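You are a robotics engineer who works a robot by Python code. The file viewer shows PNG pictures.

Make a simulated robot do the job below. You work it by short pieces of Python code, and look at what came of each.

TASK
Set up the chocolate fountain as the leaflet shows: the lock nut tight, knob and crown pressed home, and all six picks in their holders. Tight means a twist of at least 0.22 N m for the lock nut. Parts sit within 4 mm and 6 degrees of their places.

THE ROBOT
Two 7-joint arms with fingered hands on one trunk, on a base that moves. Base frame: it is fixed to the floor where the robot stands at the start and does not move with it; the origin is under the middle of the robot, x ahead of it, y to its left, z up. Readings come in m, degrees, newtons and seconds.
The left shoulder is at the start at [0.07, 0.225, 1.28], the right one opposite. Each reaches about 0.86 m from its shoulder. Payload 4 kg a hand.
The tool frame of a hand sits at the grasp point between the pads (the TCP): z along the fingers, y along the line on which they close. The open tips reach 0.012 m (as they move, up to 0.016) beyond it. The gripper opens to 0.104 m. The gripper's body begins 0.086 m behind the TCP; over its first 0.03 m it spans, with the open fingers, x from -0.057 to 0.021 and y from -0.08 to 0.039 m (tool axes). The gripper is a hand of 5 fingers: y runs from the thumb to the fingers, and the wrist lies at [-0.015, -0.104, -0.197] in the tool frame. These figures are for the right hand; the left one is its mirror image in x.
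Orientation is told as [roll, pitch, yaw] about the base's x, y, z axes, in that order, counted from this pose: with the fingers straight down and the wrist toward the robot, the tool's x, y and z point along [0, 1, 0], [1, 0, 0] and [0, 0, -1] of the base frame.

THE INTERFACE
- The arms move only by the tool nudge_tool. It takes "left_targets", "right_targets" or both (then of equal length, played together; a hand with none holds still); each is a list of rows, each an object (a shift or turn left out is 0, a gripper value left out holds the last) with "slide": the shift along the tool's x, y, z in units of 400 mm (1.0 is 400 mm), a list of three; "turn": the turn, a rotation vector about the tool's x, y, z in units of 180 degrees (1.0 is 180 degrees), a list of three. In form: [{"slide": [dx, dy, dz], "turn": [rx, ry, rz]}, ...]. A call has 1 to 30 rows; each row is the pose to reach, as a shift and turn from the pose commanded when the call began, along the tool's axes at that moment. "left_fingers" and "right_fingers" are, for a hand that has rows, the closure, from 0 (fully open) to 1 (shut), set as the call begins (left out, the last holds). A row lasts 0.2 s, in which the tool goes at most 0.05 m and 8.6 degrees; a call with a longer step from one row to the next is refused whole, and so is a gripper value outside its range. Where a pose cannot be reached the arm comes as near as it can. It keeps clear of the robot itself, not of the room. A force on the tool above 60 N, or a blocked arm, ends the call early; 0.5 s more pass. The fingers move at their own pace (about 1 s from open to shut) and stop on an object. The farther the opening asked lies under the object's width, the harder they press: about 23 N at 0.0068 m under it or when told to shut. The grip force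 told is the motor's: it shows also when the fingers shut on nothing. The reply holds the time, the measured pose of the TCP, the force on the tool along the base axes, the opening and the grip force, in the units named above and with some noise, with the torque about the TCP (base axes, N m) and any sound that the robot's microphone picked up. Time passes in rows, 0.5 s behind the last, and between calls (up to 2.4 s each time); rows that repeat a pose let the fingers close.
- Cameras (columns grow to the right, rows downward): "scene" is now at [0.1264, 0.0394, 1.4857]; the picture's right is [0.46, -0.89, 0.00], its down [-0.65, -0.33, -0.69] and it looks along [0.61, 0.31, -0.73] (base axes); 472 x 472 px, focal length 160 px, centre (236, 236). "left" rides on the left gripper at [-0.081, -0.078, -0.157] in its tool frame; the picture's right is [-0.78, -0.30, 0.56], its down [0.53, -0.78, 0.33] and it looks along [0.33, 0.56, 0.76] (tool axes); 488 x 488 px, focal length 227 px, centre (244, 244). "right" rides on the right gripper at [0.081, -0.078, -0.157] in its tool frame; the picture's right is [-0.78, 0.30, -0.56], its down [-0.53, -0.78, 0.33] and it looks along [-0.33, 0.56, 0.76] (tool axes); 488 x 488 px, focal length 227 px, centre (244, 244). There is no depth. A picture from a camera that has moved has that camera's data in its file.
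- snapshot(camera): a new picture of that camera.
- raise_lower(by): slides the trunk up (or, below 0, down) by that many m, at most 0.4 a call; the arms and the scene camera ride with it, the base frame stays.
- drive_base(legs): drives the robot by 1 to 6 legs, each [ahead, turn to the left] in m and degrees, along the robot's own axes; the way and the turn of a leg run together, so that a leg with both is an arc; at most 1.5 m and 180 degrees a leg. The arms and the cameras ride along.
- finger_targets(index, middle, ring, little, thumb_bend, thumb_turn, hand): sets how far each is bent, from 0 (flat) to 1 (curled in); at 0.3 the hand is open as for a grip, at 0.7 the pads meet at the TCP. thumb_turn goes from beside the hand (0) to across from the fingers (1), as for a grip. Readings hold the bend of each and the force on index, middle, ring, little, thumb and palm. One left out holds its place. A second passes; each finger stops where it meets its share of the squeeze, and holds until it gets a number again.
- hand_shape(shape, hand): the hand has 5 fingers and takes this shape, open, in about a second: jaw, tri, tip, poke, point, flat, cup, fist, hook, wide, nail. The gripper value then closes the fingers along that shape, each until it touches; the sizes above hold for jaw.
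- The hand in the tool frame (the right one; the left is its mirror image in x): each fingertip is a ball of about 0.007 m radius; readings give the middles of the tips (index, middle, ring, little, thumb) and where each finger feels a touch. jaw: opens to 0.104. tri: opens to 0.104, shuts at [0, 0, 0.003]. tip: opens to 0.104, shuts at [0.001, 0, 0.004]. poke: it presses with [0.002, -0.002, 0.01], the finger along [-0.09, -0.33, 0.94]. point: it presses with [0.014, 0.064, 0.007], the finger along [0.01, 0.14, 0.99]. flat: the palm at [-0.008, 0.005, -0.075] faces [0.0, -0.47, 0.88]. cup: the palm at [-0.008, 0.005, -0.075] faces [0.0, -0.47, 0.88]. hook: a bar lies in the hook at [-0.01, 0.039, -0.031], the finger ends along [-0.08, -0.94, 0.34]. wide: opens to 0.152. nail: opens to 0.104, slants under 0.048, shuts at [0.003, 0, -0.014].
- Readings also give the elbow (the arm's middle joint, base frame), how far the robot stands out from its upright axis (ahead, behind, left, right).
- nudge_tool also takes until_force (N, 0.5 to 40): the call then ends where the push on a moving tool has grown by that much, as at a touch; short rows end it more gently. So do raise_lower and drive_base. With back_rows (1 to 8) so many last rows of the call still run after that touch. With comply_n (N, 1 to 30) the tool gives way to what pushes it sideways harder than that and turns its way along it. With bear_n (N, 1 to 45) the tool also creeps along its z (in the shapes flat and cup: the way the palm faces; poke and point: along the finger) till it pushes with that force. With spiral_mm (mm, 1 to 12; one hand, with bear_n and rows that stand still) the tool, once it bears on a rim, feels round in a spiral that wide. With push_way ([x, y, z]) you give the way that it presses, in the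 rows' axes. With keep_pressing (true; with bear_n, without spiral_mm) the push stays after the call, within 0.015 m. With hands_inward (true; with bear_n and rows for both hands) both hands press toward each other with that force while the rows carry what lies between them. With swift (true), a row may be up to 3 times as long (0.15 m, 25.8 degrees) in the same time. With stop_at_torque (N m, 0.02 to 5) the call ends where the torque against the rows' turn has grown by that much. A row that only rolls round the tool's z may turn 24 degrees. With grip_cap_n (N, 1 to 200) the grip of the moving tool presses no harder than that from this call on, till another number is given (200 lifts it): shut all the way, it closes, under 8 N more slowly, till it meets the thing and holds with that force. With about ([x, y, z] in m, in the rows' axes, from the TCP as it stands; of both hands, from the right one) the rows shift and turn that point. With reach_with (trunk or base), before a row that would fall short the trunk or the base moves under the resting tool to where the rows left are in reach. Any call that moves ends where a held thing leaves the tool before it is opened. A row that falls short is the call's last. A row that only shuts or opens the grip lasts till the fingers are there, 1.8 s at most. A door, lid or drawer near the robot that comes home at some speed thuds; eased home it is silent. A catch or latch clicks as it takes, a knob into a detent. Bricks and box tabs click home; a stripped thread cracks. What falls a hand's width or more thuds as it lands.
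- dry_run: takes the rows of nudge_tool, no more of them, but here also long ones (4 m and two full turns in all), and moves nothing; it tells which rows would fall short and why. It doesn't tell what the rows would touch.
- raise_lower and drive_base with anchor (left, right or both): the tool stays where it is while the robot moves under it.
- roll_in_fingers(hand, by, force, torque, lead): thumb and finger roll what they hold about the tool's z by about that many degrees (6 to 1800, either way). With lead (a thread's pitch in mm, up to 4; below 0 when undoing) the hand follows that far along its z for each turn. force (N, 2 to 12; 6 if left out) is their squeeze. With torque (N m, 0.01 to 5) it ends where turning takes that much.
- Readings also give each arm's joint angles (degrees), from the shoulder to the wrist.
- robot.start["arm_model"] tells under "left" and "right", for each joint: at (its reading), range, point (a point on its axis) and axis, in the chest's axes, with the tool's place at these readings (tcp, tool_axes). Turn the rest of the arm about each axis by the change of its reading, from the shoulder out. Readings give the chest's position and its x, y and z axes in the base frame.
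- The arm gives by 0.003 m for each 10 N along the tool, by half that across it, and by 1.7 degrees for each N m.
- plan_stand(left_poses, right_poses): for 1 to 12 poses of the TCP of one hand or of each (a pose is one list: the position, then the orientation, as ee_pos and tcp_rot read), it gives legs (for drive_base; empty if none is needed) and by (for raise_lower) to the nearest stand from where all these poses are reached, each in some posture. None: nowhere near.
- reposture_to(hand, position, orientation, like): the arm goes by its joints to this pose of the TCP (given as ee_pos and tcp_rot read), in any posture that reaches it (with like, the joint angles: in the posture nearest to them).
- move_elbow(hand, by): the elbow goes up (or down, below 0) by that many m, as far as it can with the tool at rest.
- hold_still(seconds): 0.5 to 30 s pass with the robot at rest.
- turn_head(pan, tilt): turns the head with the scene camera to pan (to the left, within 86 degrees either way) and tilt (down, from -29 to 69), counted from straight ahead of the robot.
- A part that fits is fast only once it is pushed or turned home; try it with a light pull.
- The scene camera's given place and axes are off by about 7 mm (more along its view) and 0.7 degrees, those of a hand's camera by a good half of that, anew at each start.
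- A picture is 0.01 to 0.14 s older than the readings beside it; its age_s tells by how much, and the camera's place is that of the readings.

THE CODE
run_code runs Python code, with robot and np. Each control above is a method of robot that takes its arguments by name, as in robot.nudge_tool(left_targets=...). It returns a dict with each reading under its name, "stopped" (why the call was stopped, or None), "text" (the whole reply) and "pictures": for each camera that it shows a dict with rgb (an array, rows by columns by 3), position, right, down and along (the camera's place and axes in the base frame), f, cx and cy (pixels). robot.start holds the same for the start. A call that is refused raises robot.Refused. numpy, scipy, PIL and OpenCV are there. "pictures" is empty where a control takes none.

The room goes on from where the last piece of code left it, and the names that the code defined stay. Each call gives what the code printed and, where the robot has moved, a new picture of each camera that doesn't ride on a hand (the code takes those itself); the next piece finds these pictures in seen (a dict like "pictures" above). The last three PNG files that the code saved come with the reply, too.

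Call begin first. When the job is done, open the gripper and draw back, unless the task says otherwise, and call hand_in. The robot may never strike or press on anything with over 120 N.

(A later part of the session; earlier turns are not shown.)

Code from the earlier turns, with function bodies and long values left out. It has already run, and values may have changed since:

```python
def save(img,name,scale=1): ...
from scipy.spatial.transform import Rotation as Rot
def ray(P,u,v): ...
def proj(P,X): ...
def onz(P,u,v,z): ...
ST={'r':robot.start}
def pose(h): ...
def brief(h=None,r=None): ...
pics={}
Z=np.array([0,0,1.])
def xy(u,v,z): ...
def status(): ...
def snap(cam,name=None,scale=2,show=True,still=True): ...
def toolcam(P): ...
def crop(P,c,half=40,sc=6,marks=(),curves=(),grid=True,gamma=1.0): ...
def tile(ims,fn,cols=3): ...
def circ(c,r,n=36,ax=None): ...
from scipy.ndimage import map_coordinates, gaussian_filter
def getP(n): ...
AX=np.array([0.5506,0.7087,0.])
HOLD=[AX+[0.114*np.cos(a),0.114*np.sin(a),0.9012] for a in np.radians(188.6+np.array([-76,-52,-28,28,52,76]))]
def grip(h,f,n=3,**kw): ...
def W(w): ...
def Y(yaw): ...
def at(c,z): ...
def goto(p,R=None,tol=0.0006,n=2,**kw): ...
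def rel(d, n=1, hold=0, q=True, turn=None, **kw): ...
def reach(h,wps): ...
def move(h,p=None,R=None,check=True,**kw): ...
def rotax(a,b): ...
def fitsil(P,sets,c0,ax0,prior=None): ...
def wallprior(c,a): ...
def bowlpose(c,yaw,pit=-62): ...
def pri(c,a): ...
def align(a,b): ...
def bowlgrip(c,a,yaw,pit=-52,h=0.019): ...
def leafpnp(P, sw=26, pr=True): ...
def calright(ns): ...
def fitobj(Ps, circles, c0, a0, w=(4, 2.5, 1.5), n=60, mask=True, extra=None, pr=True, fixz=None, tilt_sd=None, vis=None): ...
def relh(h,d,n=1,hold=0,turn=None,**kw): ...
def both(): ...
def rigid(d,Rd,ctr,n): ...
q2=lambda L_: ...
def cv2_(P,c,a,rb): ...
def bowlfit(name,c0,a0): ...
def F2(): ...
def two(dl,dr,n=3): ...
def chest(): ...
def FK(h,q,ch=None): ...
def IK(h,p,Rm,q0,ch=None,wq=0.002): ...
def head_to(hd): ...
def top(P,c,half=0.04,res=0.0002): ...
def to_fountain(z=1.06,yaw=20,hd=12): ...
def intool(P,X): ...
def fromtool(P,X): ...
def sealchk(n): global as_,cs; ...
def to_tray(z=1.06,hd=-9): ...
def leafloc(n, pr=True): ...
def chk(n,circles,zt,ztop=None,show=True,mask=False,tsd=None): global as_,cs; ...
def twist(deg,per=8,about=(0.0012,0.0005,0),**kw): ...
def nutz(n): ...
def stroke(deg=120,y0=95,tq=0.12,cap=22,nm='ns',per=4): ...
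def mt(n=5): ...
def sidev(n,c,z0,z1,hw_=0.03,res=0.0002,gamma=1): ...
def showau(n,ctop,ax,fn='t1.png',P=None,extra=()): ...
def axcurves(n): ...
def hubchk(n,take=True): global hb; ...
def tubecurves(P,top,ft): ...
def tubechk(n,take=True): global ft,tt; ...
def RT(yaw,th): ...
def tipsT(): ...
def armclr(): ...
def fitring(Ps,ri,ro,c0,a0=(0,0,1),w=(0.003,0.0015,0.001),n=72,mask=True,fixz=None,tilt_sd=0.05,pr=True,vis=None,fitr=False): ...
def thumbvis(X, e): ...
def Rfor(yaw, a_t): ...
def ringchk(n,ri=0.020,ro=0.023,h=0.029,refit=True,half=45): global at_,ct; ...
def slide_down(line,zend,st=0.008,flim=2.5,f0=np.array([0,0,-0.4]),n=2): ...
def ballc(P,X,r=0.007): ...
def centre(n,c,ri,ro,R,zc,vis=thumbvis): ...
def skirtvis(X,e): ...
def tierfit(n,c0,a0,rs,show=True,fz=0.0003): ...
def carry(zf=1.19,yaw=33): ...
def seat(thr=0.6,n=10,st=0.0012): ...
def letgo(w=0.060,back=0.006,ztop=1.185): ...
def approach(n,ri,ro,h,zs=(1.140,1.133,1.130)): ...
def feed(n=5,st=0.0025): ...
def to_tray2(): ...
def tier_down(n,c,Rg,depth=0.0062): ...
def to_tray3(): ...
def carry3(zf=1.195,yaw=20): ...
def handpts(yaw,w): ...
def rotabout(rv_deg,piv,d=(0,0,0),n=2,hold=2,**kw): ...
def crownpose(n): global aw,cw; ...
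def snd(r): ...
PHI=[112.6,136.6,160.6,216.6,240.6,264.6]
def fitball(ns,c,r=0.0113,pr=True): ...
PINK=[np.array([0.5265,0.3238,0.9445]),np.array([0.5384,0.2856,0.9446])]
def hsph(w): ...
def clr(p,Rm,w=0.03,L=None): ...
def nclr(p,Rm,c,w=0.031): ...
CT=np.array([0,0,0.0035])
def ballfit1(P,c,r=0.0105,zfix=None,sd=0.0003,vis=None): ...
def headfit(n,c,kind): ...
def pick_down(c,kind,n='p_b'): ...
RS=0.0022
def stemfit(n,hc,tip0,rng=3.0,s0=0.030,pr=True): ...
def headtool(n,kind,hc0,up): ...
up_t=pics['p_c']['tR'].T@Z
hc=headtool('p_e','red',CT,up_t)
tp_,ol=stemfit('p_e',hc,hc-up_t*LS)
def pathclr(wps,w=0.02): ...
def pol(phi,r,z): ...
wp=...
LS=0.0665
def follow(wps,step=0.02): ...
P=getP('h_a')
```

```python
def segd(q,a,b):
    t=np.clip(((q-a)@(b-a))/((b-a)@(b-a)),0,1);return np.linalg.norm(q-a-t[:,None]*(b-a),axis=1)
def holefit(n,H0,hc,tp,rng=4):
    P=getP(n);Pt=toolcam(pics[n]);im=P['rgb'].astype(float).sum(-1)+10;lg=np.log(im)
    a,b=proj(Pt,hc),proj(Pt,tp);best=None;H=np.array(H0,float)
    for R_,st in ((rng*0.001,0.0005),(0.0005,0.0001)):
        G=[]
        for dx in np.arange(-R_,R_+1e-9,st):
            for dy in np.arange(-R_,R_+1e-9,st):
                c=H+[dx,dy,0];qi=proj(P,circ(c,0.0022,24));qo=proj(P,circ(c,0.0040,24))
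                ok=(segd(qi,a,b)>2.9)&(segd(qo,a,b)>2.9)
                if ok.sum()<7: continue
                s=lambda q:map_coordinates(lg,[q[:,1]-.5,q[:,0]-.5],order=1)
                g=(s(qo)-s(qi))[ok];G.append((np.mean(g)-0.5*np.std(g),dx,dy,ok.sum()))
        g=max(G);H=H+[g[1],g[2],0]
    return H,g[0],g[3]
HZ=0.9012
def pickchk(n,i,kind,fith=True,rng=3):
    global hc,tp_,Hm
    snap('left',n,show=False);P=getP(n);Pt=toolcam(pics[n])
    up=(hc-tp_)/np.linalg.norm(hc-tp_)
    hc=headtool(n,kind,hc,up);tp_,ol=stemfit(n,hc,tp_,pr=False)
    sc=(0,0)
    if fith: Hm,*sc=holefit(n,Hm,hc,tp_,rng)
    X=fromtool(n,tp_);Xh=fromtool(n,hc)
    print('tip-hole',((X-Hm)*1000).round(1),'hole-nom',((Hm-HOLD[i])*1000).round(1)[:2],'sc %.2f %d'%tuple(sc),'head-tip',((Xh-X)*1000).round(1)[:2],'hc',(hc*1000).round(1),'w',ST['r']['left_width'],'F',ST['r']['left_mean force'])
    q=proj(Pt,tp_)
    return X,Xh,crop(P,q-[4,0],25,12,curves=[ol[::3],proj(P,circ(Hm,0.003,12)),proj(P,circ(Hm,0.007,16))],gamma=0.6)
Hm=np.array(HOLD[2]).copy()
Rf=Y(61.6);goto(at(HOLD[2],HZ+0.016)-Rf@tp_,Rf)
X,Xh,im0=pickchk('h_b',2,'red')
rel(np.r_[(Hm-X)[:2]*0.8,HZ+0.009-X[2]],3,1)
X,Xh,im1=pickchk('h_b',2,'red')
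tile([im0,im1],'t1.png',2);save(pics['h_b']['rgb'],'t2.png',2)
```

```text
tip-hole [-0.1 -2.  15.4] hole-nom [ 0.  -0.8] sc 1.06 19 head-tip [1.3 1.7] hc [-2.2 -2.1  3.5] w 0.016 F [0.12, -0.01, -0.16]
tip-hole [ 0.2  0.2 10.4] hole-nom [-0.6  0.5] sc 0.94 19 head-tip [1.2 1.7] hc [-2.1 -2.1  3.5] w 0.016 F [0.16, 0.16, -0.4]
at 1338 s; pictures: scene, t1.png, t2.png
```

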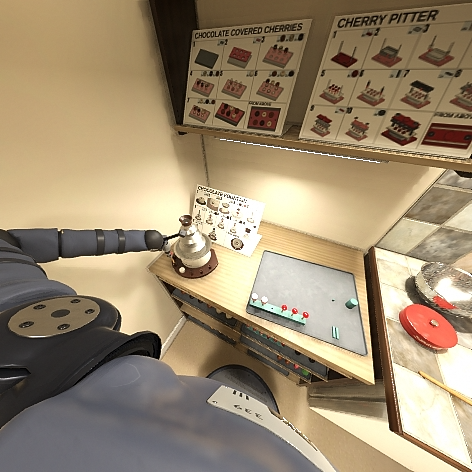

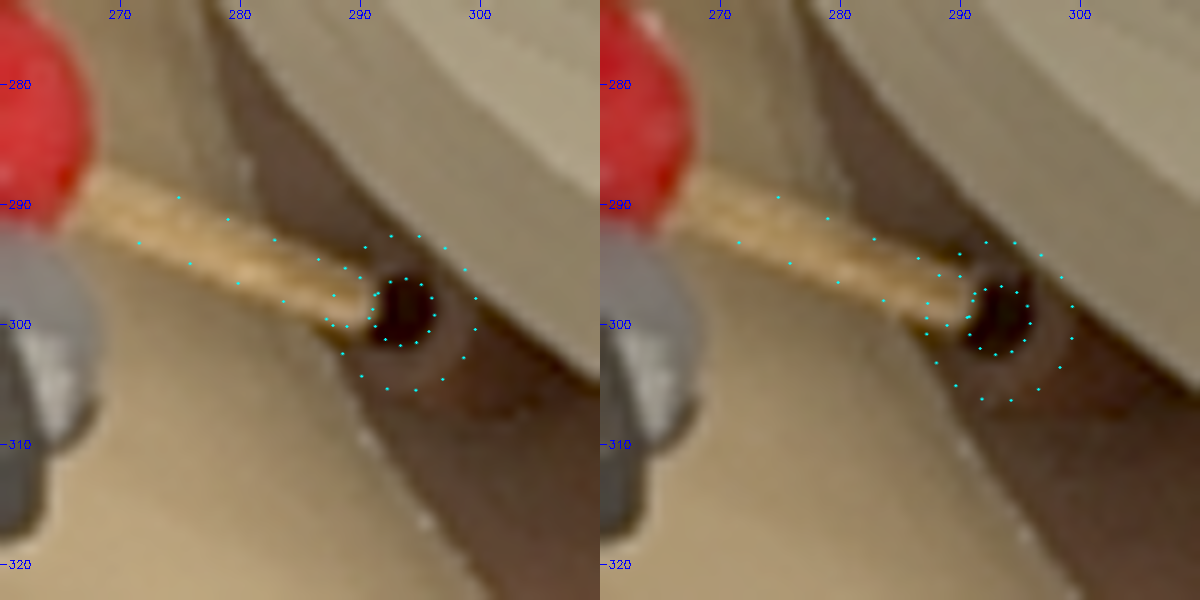

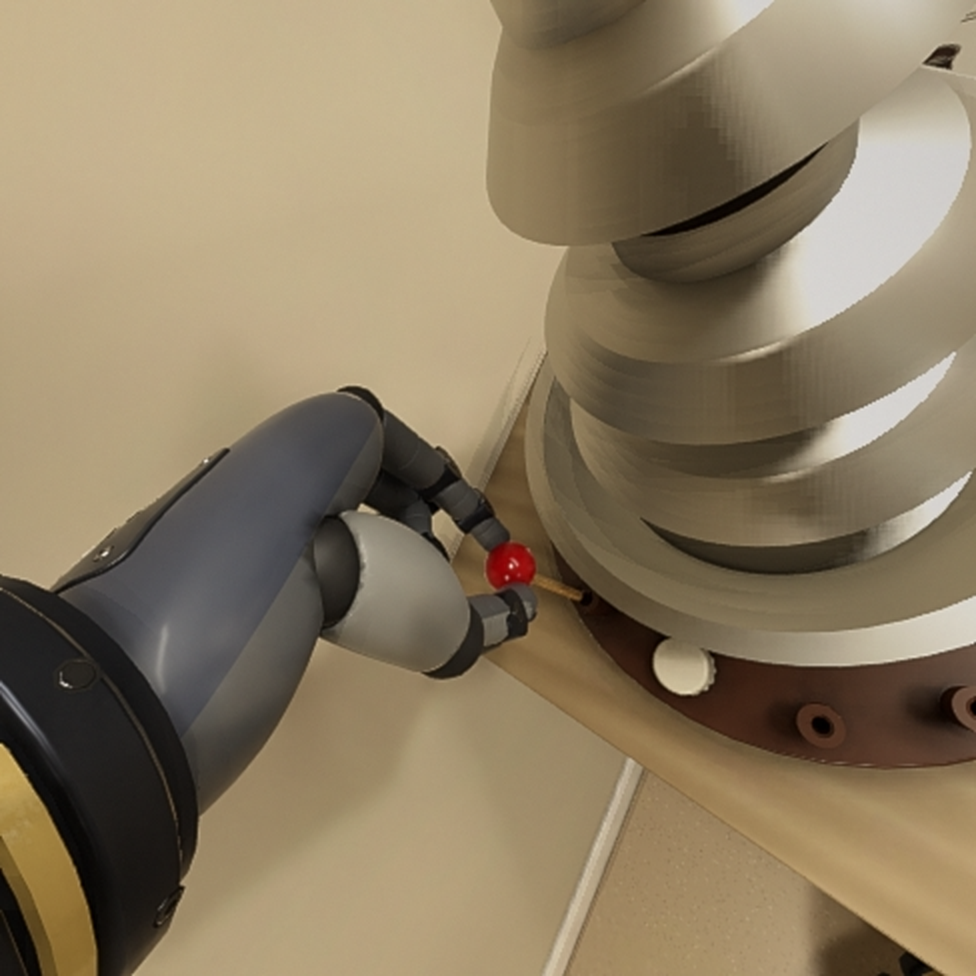

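```python
ims=[]
for k in range(5):
    rel(np.r_[(Hm-X)[:2]*0.6,-0.0025],1,1)
    X,Xh,im=pickchk('h_b',2,'red',rng=2);ims.append(im)
    if ST['r']['left_mean force'][2]>1.0: break
tile(ims,'t1.png',3)
```

```text
tip-hole [0.3 0.6 7.4] hole-nom [-0.3 -0.5] sc 0.92 16 head-tip [1.2 1.6] hc [-2.2 -2.   3.5] w 0.016 F [0.46, -0.4, -0.54]
tip-hole [0.5 1.3 5.1] hole-nom [-1.  -0.9] sc 0.82 15 head-tip [0.4 1.8] hc [-2.2 -2.1  3.5] w 0.016 F [0.21, 0.62, -0.26]
tip-hole [-1.2 -1.   2.5] hole-nom [1.2 0.1] sc 0.34 8 head-tip [-0.1  1.9] hc [-2.3 -2.   3.5] w 0.016 F [0.09, 0.35, 0.18]
tip-hole [-1.4  0.  -0.5] hole-nom [1.6 0.4] sc 1.06 7 head-tip [-0.7  1.9] hc [-1.6 -2.2  3.5] w 0.0164 F [-0.02, 0.43, -0.01]
tip-hole [-1.7  0.8 -2.2] hole-nom [ 1.8 -0.7] sc 1.22 7 head-tip [0.5 0.9] hc [-2.  -2.1  3.5] w 0.0154 F [-0.2, -0.29, -0.1]
at 1344 s; pictures: scene, t1.png
```

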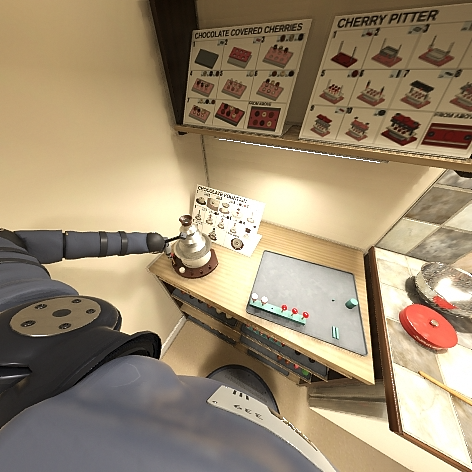

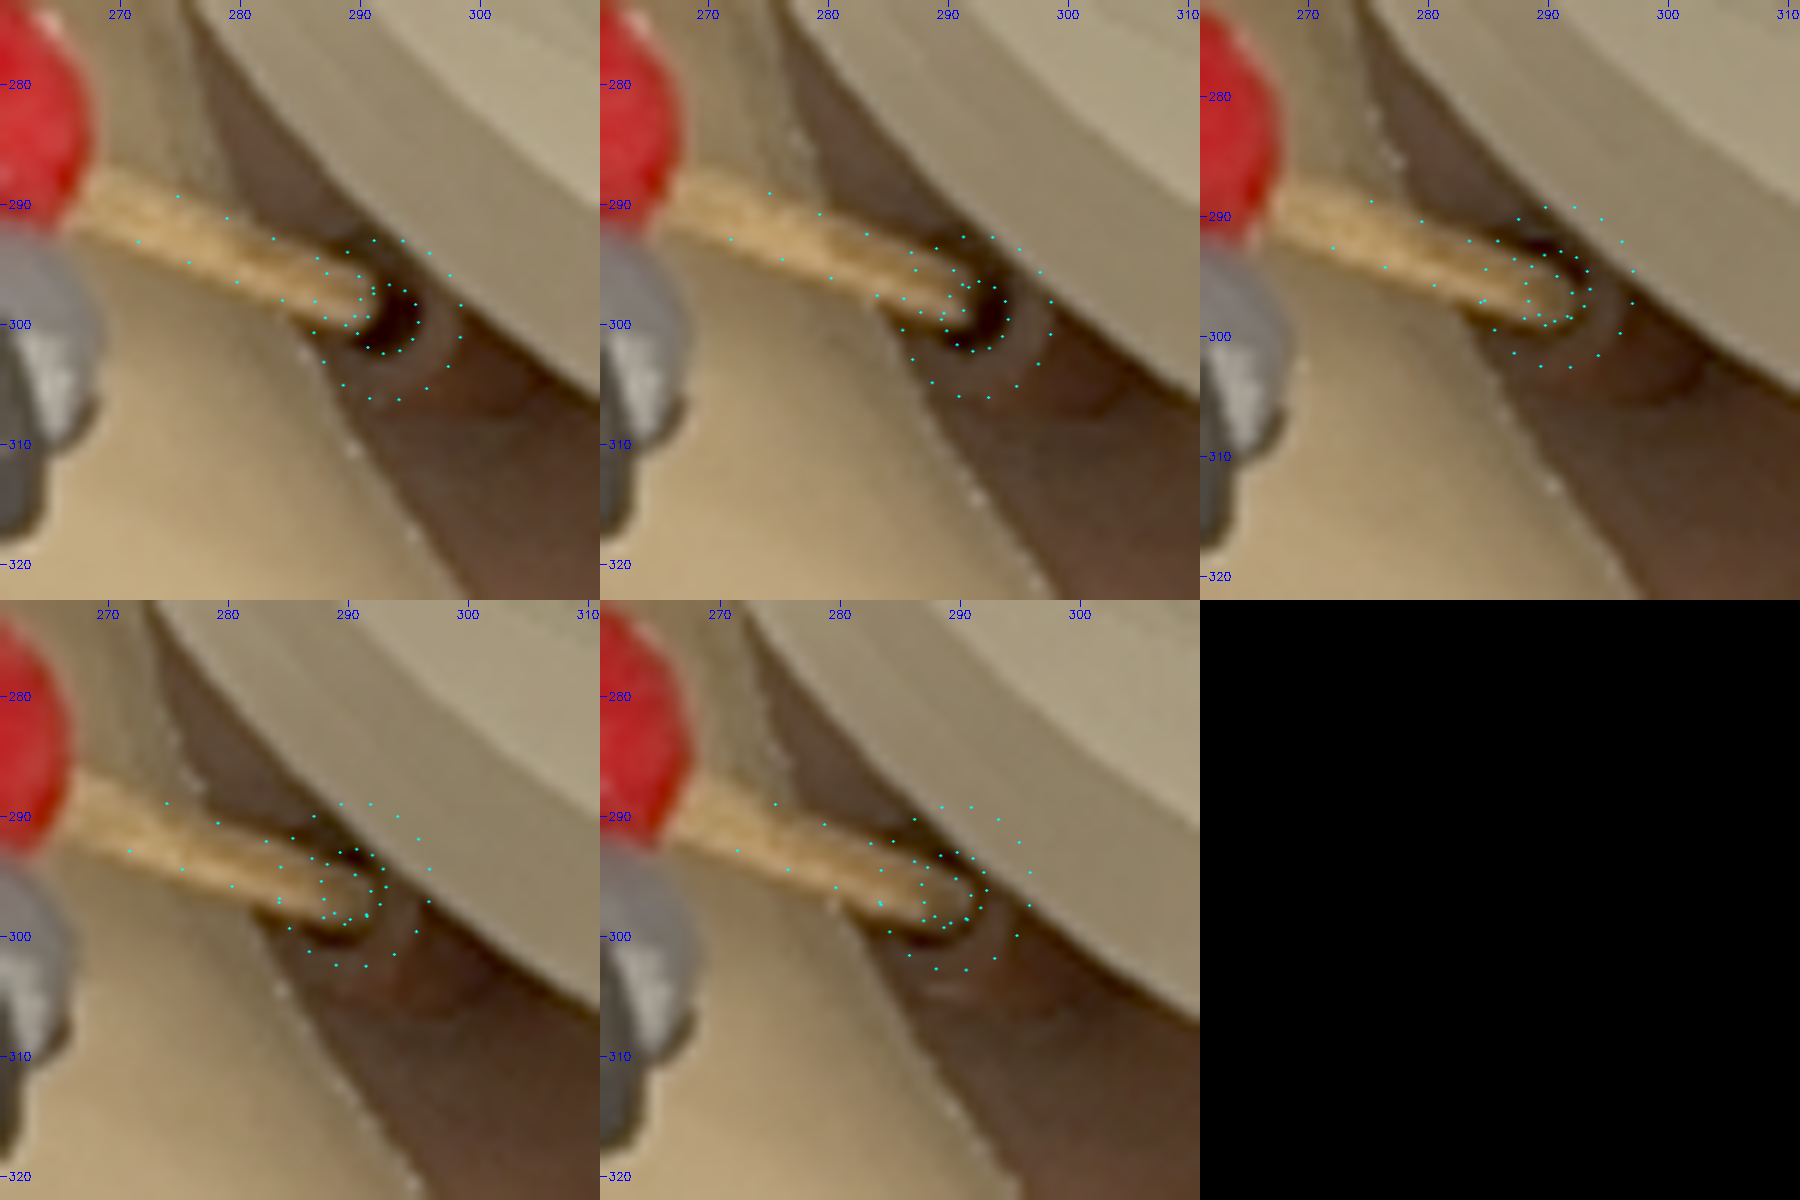

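```python
def pick_in(i,Hxy,kind,zmin=0.944,n='h_c'):
    global hc
    ims=[]
    for k in range(14):
        p,Rm=pose('left');Xh=p+Rm@hc
        st=0.003 if Xh[2]>0.956 else 0.0013
        rel(np.r_[np.clip((Hxy-Xh)[:2]*0.5,-0.001,0.001),-st],1,3)
        r=ST['r'];f=r['left_mean force'];p,Rm=pose('left');Xh=p+Rm@hc
        print('head',((Xh-Hxy)[:2]*1000).round(1),'z %.4f'%Xh[2],f,r['left_width'],r['left_finger forces'],snd(r))
        if f[2]>0.9 or np.linalg.norm(f[:2])>2 or Xh[2]<zmin: break
    snap('left',n,show=False);Pt=toolcam(pics[n])
    save(crop(Pt,(270,290),36,10,gamma=0.6),'t1.png')
pick_in(2,np.array(HOLD[2])+[-0.0004,-0.0004,0],'red')
```

```text
head [0.7 0.9] z 0.9629 [0.18, -0.24, 0.02] 0.015 [3.3, 0.0, 0.1, 0.0, 3.2, 0.1] []
head [ 0.9 -1.5] z 0.9595 [0.22, 0.07, -0.15] 0.0149 [3.4, 0.0, 0.1, 0.0, 3.2, 0.1] []
head [-0.6 -1.2] z 0.9548 [0.04, 0.18, 0.27] 0.0149 [3.4, 0.0, 0.0, 0.0, 3.2, 0.0] []
head [0.5 1.2] z 0.9537 [0.53, 0.08, -0.12] 0.0159 [3.6, 0.0, 0.1, 0.0, 3.3, 0.0] []
head [-0.6 -0.2] z 0.9515 [-0.16, 0.4, 0.15] 0.0159 [3.7, 0.0, 0.1, 0.1, 3.4, 0.0] []
head [-0.4 -0.2] z 0.9511 [0.15, 0.04, 2.2] 0.0161 [4.4, 0.0, 0.0, 0.0, 4.1, 0.0] []
at 1350 s; pictures: scene, t1.png
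```

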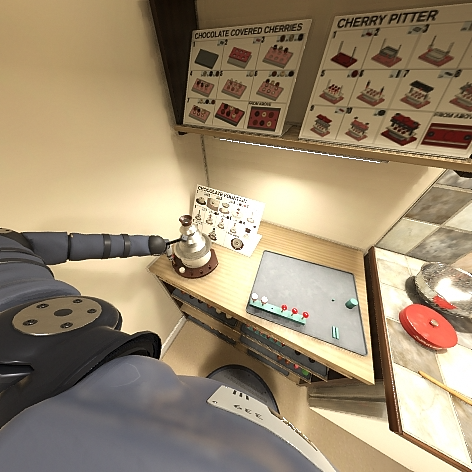

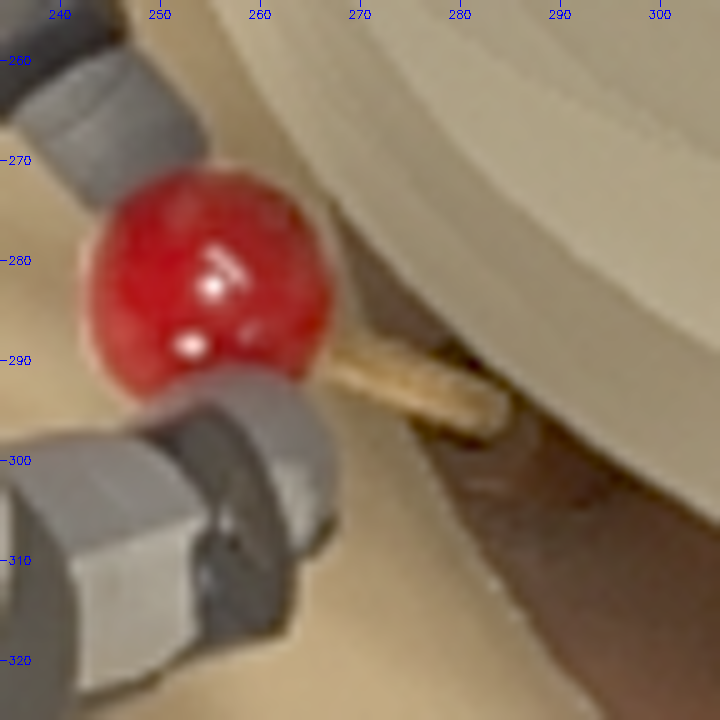

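```python
def pick_release(phi):
    rel([0,0,0.0005],1,1)
    grip('left',W(0.030),4);brief('left')
    er=np.array([np.cos(np.radians(phi)),np.sin(np.radians(phi)),0])
    rel([0,0,0.012],4,0);rel(er*0.002+[0,0,0.022],4,1,q=False)
    snap('left','h_d')
pick_release(160.6)
c,_=ballfit1('h_d',at(HOLD[2],0.951),zfix=0.951);print((c-HOLD[2])*1000)
```

```text
left t 1352.0 p [0.4426, 0.7496, 0.9541] rot [0.0, 0.0, 61.7] F [-0.6, -0.4, -0.4] T [-0.02, 0.02, 0.01] w 0.0305 g 0.0 ff [0.1, 0.0, 0.0, 0.0, 0.0, 0.1] stop None
left t 1354.2 p [0.4407, 0.7494, 0.9908] rot [0.0, 0.0, 61.7] F [-0.4, 0.3, 0.3] T [0.04, 0.02, -0.01] w 0.0305 g 0.1 ff [0.0, 0.0, 0.0, 0.1, 0.1, 0.1] stop None
[ 0.8043  3.7709 49.7983]
at 1355 s; pictures: scene, h_d.png
```

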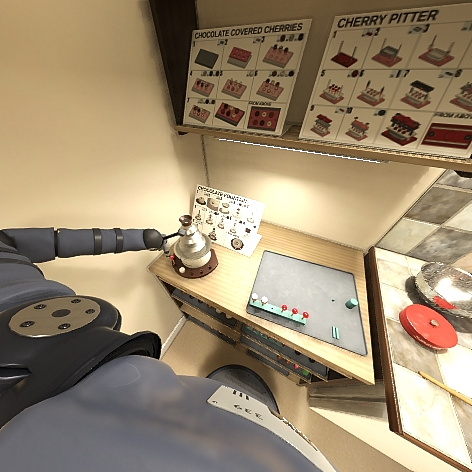

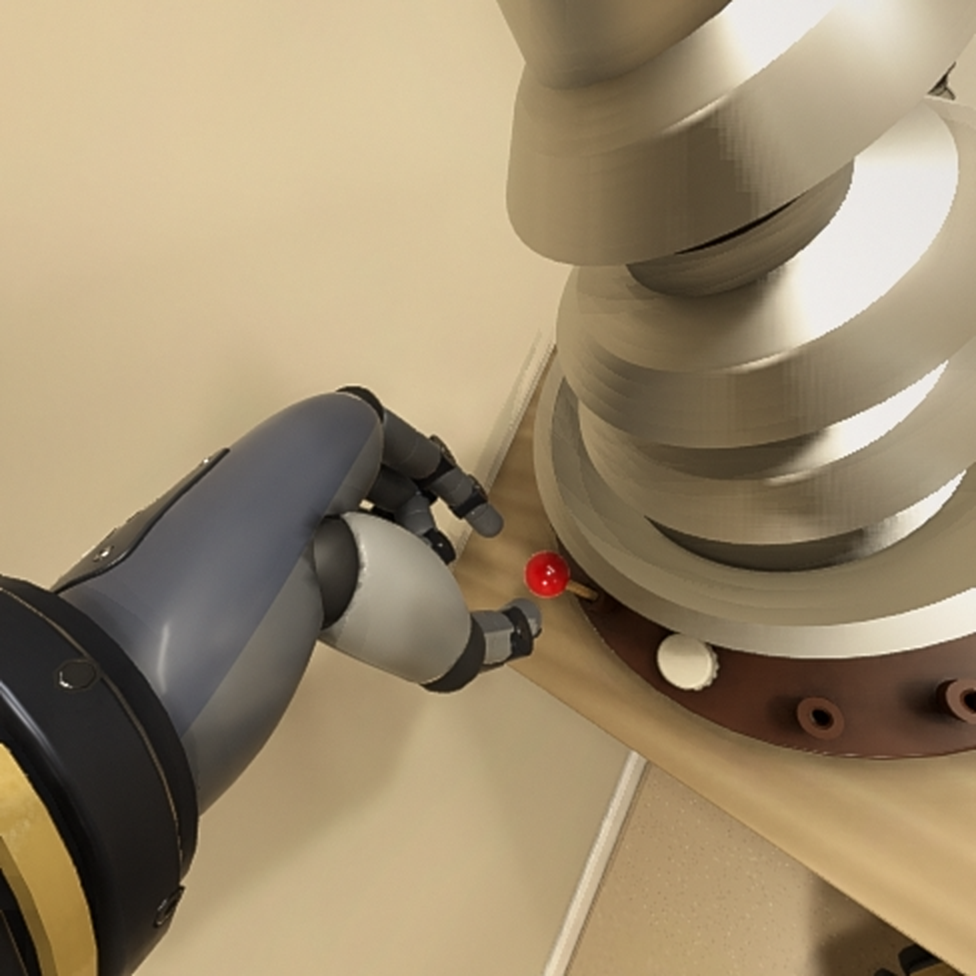

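```python
move('left',pol(160.6,0.15,1.04),Y(65),q=True,step=0.02);snap('left','h_e',show=False)
move('left',pol(150,0.15,1.04),Y(30),q=True,step=0.02) if pathclr([(pol(150,0.15,1.04),Y(30))])[0][0]>0.02 else None
snap('left','h_f',show=False)
c,_=fitball(['h_d','h_e','h_f'],at(HOLD[2],0.951));print((c-HOLD[2])*1000)
back=[(pol(185,0.17,1.05),Y(70)),(pol(215,0.185,1.05),Y(75)),(xy(0.60,0.36,1.05),Y(60)),(xy(0.61,0.24,1.03),Y(30))]
print(pathclr(back,0.03));follow(back,0.03)
grip('left',W(0.035),3)
Rg=Y(22);goto(PINK[0]+[0,0,0.025]-Rg@CT,Rg);status()
c=pick_down(PINK[0],'pink');brief('left')
Pt=toolcam(pics['p_b'])
save(crop(Pt,(260,290),45,9,curves=[ballc(Pt,pics['p_b']['tips'][i]) for i in (0,4)]+[proj(getP('p_b'),circ(c,0.0113))]),'t1.png');save(pics['h_f']['rgb'],'t2.png',2)
```

```text
[0.4438 0.7515 0.9471] [0.5847 0.648  0.9471] r 0.0109 107 0.00033
[ 0.7185  4.9749 45.9431]
[(0.052, 0.024), (0.0725, 0.113), (0.0872, 0.209), (0.1326, 0.353)]
base uv [0.1724 0.1161] head 12.4 chest z 1.3681 stop None
  left uv [0.5797 0.2133 0.9722] rot [0.2, -0.3, 21.9] elbow [0.4607 0.5175 1.2085] q [56.0, 34.3, -96.5, 123.4, 15.9, -93.4, 102.3]
  right uv [ 0.4519 -0.3335  1.2973] rot [-0.4, -0.3, -0.2] elbow [ 0.0378 -0.3502  1.4622] q [69.0, 136.6, -51.2, 137.1, 103.9, -59.6, 22.7]
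miss [ -1.   -0.2 -33.4]
miss [ -0.6  -0.3 -11.9]
miss [ 0.9 -0.3 -3.1]
miss [-0.5  0.1 -0.9]
miss [-0.5  0.3 -0. ]
left t 1373.5 p [0.5258, 0.3233, 0.939] rot [0.2, -0.3, 21.9] F [-0.3, 0.6, 1.3] T [0.02, 0.0, -0.03] w 0.035 g 0.0 ff [0.0, 0.1, 0.1, 0.0, 0.0, 0.1] stop None
at 1374 s; pictures: scene, t1.png, t2.png
```

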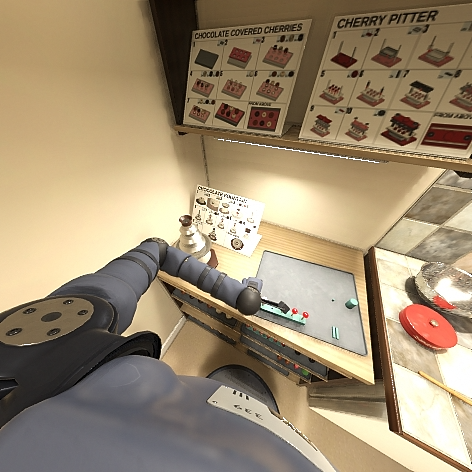

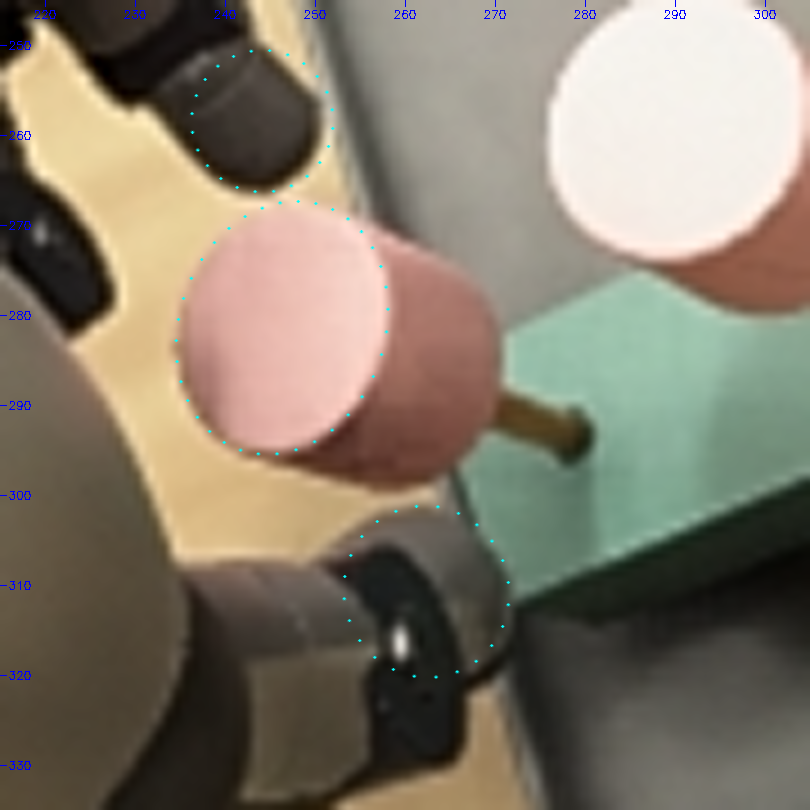

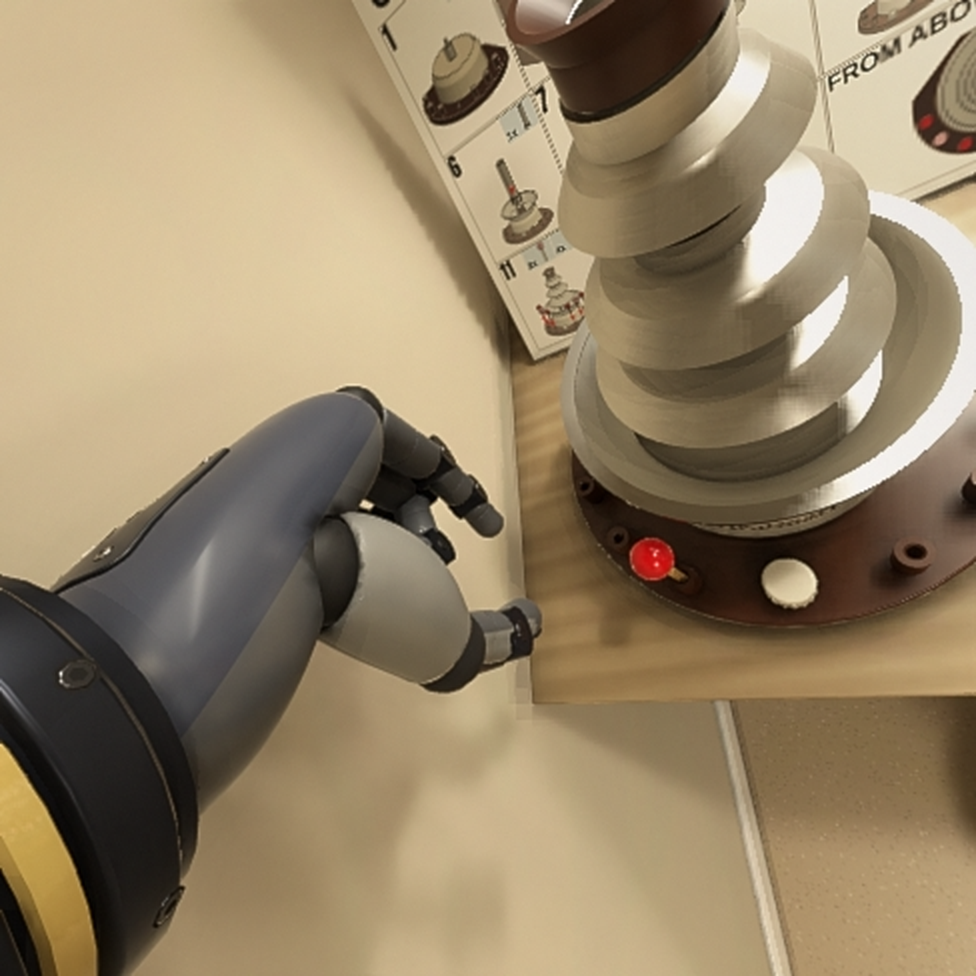

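```python
def pick_out(kind):
    global hc,tp_,up_t
    grip('left',W(0.012),8,grip_cap_n=4);brief('left');print(ST['r']['left_fingertips'])
    up_t=pose('left')[1].T@Z
    rel([0,0,0.012],6,1);rel([0,0,0.024],8,1,q=False);rel([0,0,0.02],4,1);snap('left','p_e',show=False)
    hc=headtool('p_e',kind,CT-(up_t*0.0015 if kind=='pink' else 0),up_t);print(hc)
    tp_,ol=stemfit('p_e',hc,hc-up_t*LS,rng=4)
    Pt=toolcam(pics['p_e']);q=proj(Pt,(hc+tp_)/2)
    save(crop(Pt,q-[5,0],35,11,curves=[ol[::2],ballc(Pt,hc,0.0105) if kind=='red' else proj(Pt,circ(hc+up_t*0.0105,0.0113,24,up_t))]),'t1.png')
pick_out('pink')
def wp_left(i,psi=-9):
    Rf=Y(PHI[i]-90+psi)
    w=[(xy(0.61,0.26,1.05),Y(35)),(xy(0.60,0.36,1.05),Y(60)),(pol(215,0.185,1.06),Y(75)),(pol(185,0.165,1.06),Y(70)),(pol(160,0.145,1.06),Y(55))]
    if i==0: w.append((pol(135,0.13,1.06),Y(32)))
    w+=[(pol(PHI[i],0.116,1.055),Rf),(at(HOLD[i],HZ+0.018)-Rf@tp_,Rf)]
    return w
wp=wp_left(1);print(pathclr(wp),reach('left',wp))
```

```text
left t 1375.9 p [0.5259, 0.3233, 0.9392] rot [0.2, -0.3, 21.9] F [0.1, -0.8, 1.1] T [-0.01, -0.01, -0.01] w 0.0181 g 4.1 ff [3.4, 0.0, 0.0, 0.1, 3.4, 0.0] stop None
[[-0.0007, 0.0151, 0.0044], [0.0082, -0.0043, -0.0538], [0.0242, -0.0058, -0.0622], [0.0373, -0.0073, -0.0687], [0.0001, -0.0194, 0.003]]
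left t 1379.6 p [0.5255, 0.3243, 0.9755] rot [0.1, -0.3, 21.9] F [-0.1, 0.1, 0.5] T [0.01, -0.03, 0.02] w 0.0177 g 3.5 ff [3.5, 0.0, 0.1, 0.0, 3.6, 0.1] stop None
[-0.0001 -0.0011  0.005 ]
tip px [287.8 297.9] tip [-0.0001 -0.0027  0.0715] lean [-1.3 -0.3]
[(0.2191, 0.449), (0.1363, 0.353), (0.0884, 0.209), (0.0702, 0.114), (0.0513, 0.051), (0.023, 0.029), (0.0141, 0.029)] (True, 'every row is in reach')
at 1381 s; pictures: scene, t1.png
```

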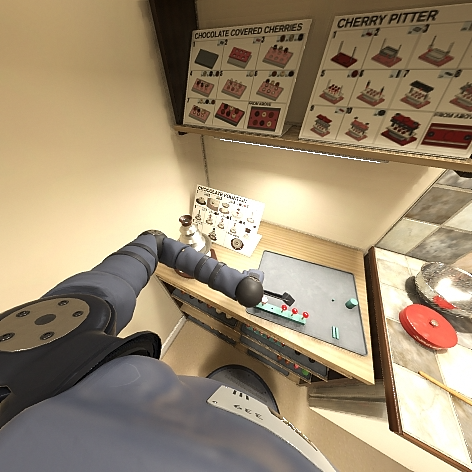

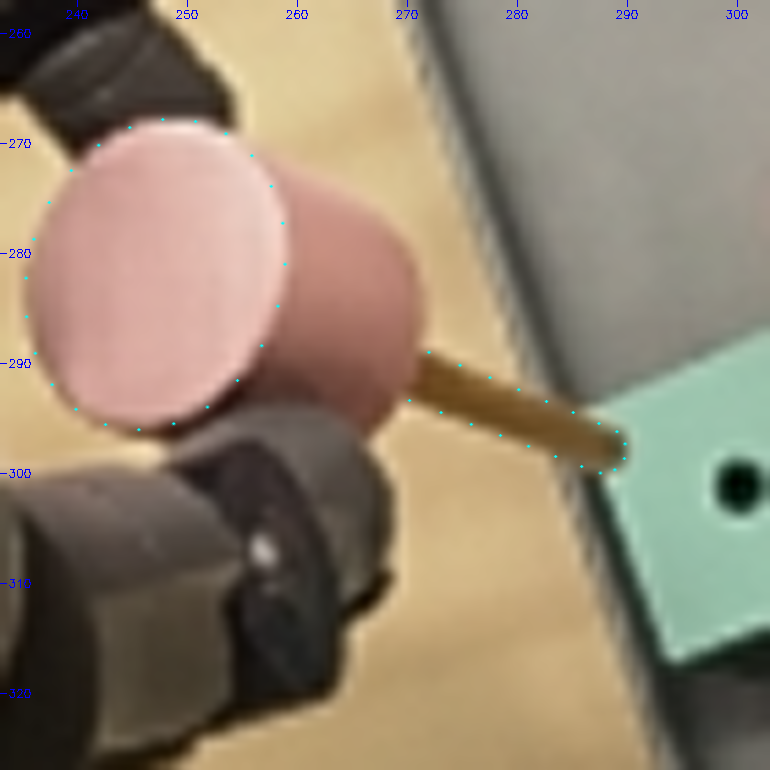

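```python
follow(wp);status()
def pick_servo(i,kind,zs=(0.011,0.007,0.0045)):
    global Hm
    Hm=np.array(HOLD[i]).copy();ims=[]
    X,Xh,im=pickchk('h_b',i,kind,rng=4);ims.append(im)
    for z in zs:
        rel(np.r_[(Hm-X)[:2]*0.7,HZ+z-X[2]],2,1)
        X,Xh,im=pickchk('h_b',i,kind,rng=2);ims.append(im)
    tile(ims,'t1.png',2);save(pics['h_b']['rgb'],'t2.png',2)
    return X
X=pick_servo(1,'pink')
```

```text
base uv [0.1724 0.1161] head 12.4 chest z 1.3692 stop None
  left uv [0.6159 0.6808 0.9885] rot [0.1, 0.3, 37.9] elbow [0.2527 0.6746 1.3487] q [43.5, 88.1, -75.5, 97.3, 44.6, -33.9, 64.5]
  right uv [ 0.4522 -0.3329  1.2993] rot [-0.4, -0.2, -0.2] elbow [ 0.0401 -0.3479  1.4623] q [69.0, 136.6, -51.3, 137.1, 103.8, -59.5, 22.7]
tip-hole [-4.4 -2.  15.9] hole-nom [-0.1 -0.2] sc 1.15 20 head-tip [2.9 1.5] hc [-1.7 -2.7  5. ] w 0.0178 F [-0.13, 0.25, 0.16]
tip-hole [-1.4 -0.1 10.9] hole-nom [ 0.3 -0.8] sc 1.02 19 head-tip [2.9 1.2] hc [-1.7 -2.7  5. ] w 0.0178 F [-0.41, -0.07, -0.37]
tip-hole [-1.4 -0.2  8. ] hole-nom [ 0.8 -0.7] sc 1.06 15 head-tip [2.7 1.2] hc [-1.6 -2.8  5. ] w 0.0178 F [-0.04, -0.25, 0.28]
tip-hole [-0.5 -0.6  4.5] hole-nom [ 0.1 -0.8] sc 0.91 9 head-tip [3.6 1.1] hc [-1.5 -2.8  5. ] w 0.0178 F [-0.17, 0.17, -0.33]
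at 1396 s; pictures: scene, t1.png, t2.png
```

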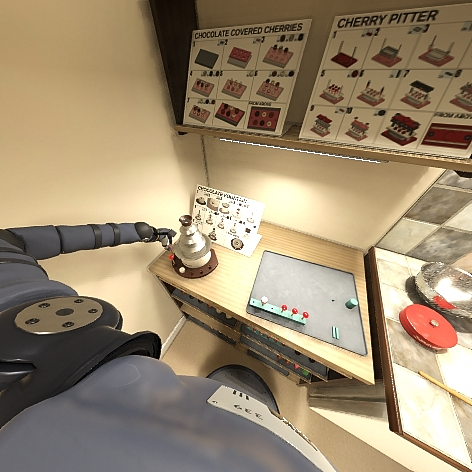

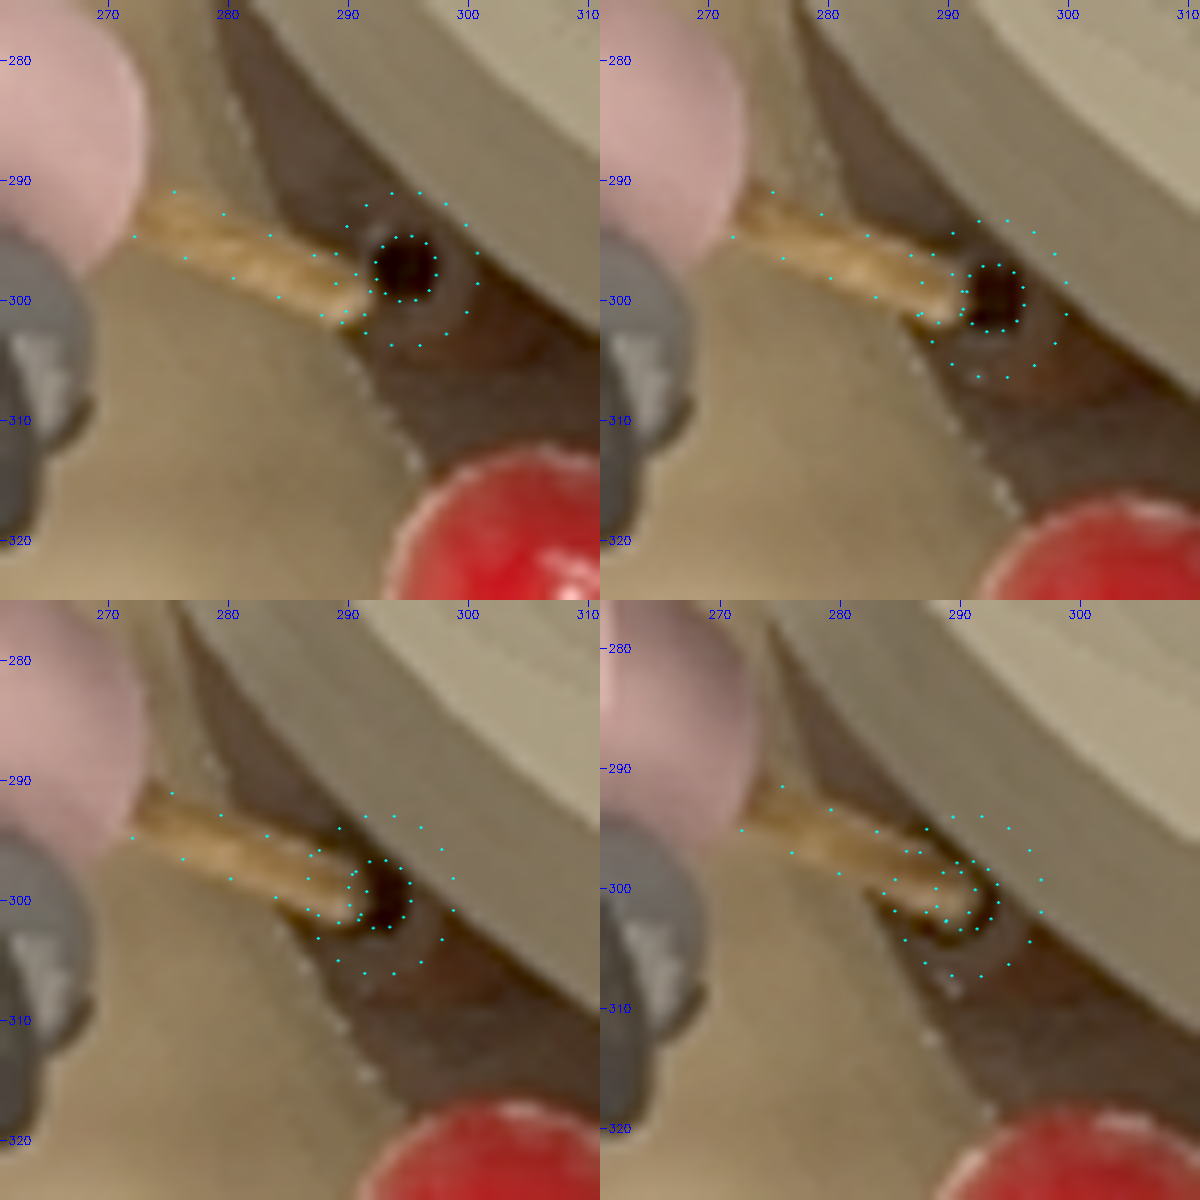

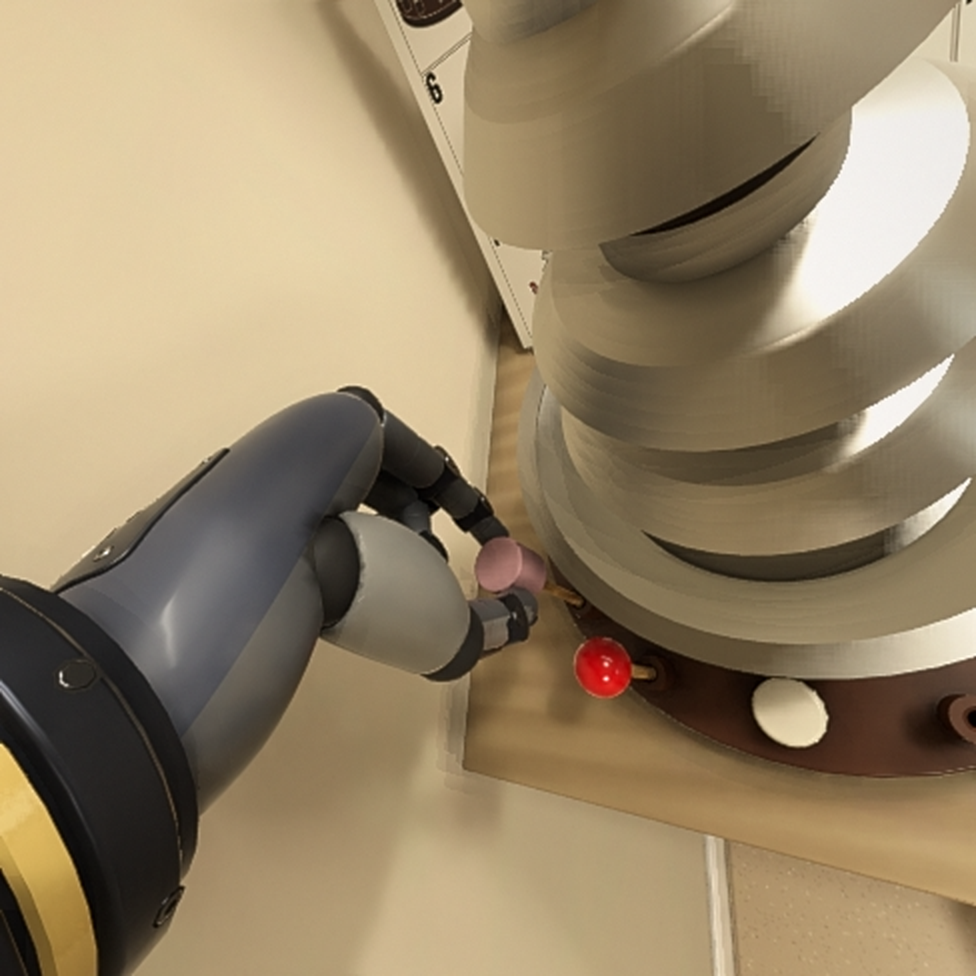

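```python
for k in range(2):
    rel([0,0,-0.0025],1,3);print(ST['r']['left_mean force'])
    if ST['r']['left_mean force'][2]>1.0: break
X,Xh,im=pickchk('h_b',1,'pink',fith=False);save(im,'t2.png')
if ST['r']['left_mean force'][2]<1.0: pick_in(1,np.array(HOLD[1])+[0,-0.0006,0],'pink')
```

```text
[0.33, -0.11, -0.08]
[0.03, -0.31, -0.3]
tip-hole [ 1.7 -0.2 -0.3] hole-nom [ 0.1 -0.8] sc 0.00 0 head-tip [1.8 1. ] hc [-1.3 -2.9  5. ] w 0.0178 F [-0.27, -0.12, 0.01]
head [ 2.5 -0.3] z 0.9645 [0.26, 0.51, -0.07] 0.0178 [3.4, 0.0, 0.0, 0.0, 3.4, 0.0] []
head [ 2.1 -0.1] z 0.9617 [-0.3, 0.09, -0.4] 0.0178 [3.4, 0.0, 0.0, 0.0, 3.4, 0.0] []
head [2.1 0.9] z 0.9591 [-0.42, 0.28, -0.39] 0.0178 [3.4, 0.0, 0.0, 0.0, 3.4, 0.0] []
head [0.2 0.5] z 0.9550 [-0.13, -0.16, -0.01] 0.0178 [3.4, 0.0, 0.0, 0.0, 3.3, 0.1] []
head [ 1.1 -0.6] z 0.9542 [0.01, 0.03, 0.2] 0.0178 [3.4, 0.0, 0.0, 0.1, 3.3, 0.0] []
head [-1.3  1.5] z 0.9528 [0.04, -0.05, 0.74] 0.0178 [3.6, 0.0, 0.0, 0.0, 3.3, 0.1] []
head [ 0.8 -0.3] z 0.9528 [0.22, -0.18, 1.71] 0.0176 [3.6, 0.0, 0.0, 0.0, 3.6, 0.1] []
at 1405 s; pictures: scene, t2.png, t1.png
```

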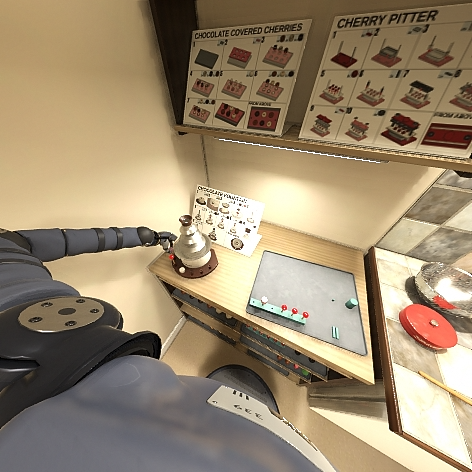

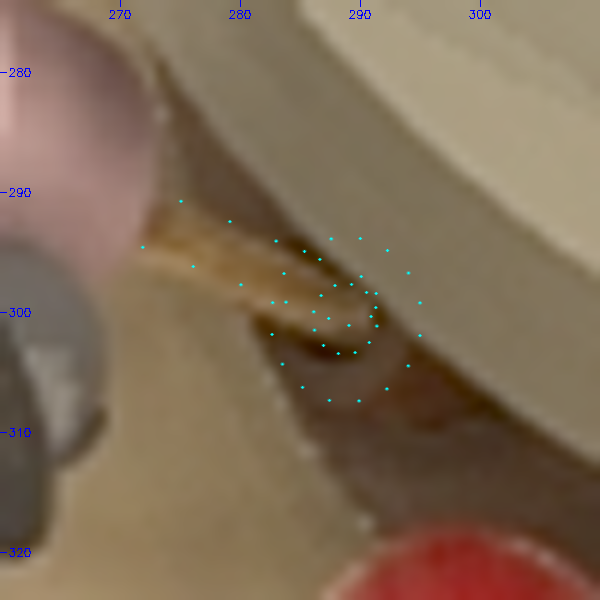

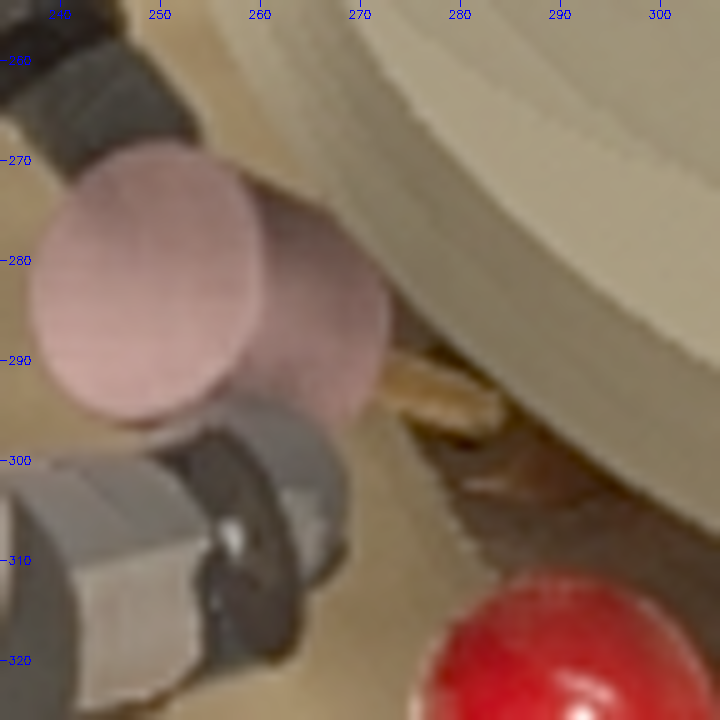

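```python
pick_release(136.6)
w=[(pol(136.6,0.135,1.04),Y(35))];print(pathclr(w,0.03));follow(w);snap('left','h_e',show=False)
w=[(pol(165,0.15,1.05),Y(5))];print(pathclr(w,0.03));follow(w);snap('left','h_f',show=False)
w=[(pol(185,0.17,1.05),Y(65))];print(pathclr(w,0.03));follow(w);snap('left','h_g',show=False)
ns=['h_d','h_e','h_f','h_g']
c,_=fitball(ns,at(HOLD[2],0.950)+[0,0.003,0]);print((c-HOLD[2])*1000)
c2,a=fitobj(ns,[(0.0113,0)],at(HOLD[1],0.962),[0,0,1],w=(5,3,1.5),mask=False,tilt_sd=1);print((c2-HOLD[1])*1000)
tile([crop(getP(n),proj(getP(n),(HOLD[1]+HOLD[2])/2+[0,0,0.03]),45,6,curves=[proj(getP(n),circ(c2,0.0113,24)),ballc(getP(n),c,0.0105)]+[proj(getP(n),HOLD[i]+np.outer(np.linspace(0,0.05,6),Z)) for i in (1,2)],gamma=0.7) for n in ns],'t1.png',2)
```

```text
left t 1407.1 p [0.4689, 0.79, 0.9572] rot [0.2, 0.3, 37.9] F [0.7, -0.9, -0.2] T [0.01, 0.03, 0.0] w 0.0302 g 0.2 ff [0.0, 0.1, 0.0, 0.0, 0.0, 0.1] stop None
left t 1409.6 p [0.4667, 0.7908, 0.9926] rot [0.2, 0.3, 38.0] F [0.7, 0.6, 0.1] T [0.03, -0.03, -0.02] w 0.0303 g 0.0 ff [0.1, 0.0, 0.0, 0.0, 0.1, 0.0] stop None
[(0.018, 0.014)]
[(0.0366, 0.015)]
[(0.0553, 0.044)]
[0.4437 0.7506 0.9513] [0.5844 0.6471 0.9513] r 0.0105 158 0.00028
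[ 0.6087  4.0221 50.1395]
c [0.4701 0.7845 0.9619] a [-0.0023 -0.0145  0.9999] n 223 med 0.23
[ 2.2913 -2.5254 60.6824]
at 1416 s; pictures: scene, h_d.png, t1.png
```

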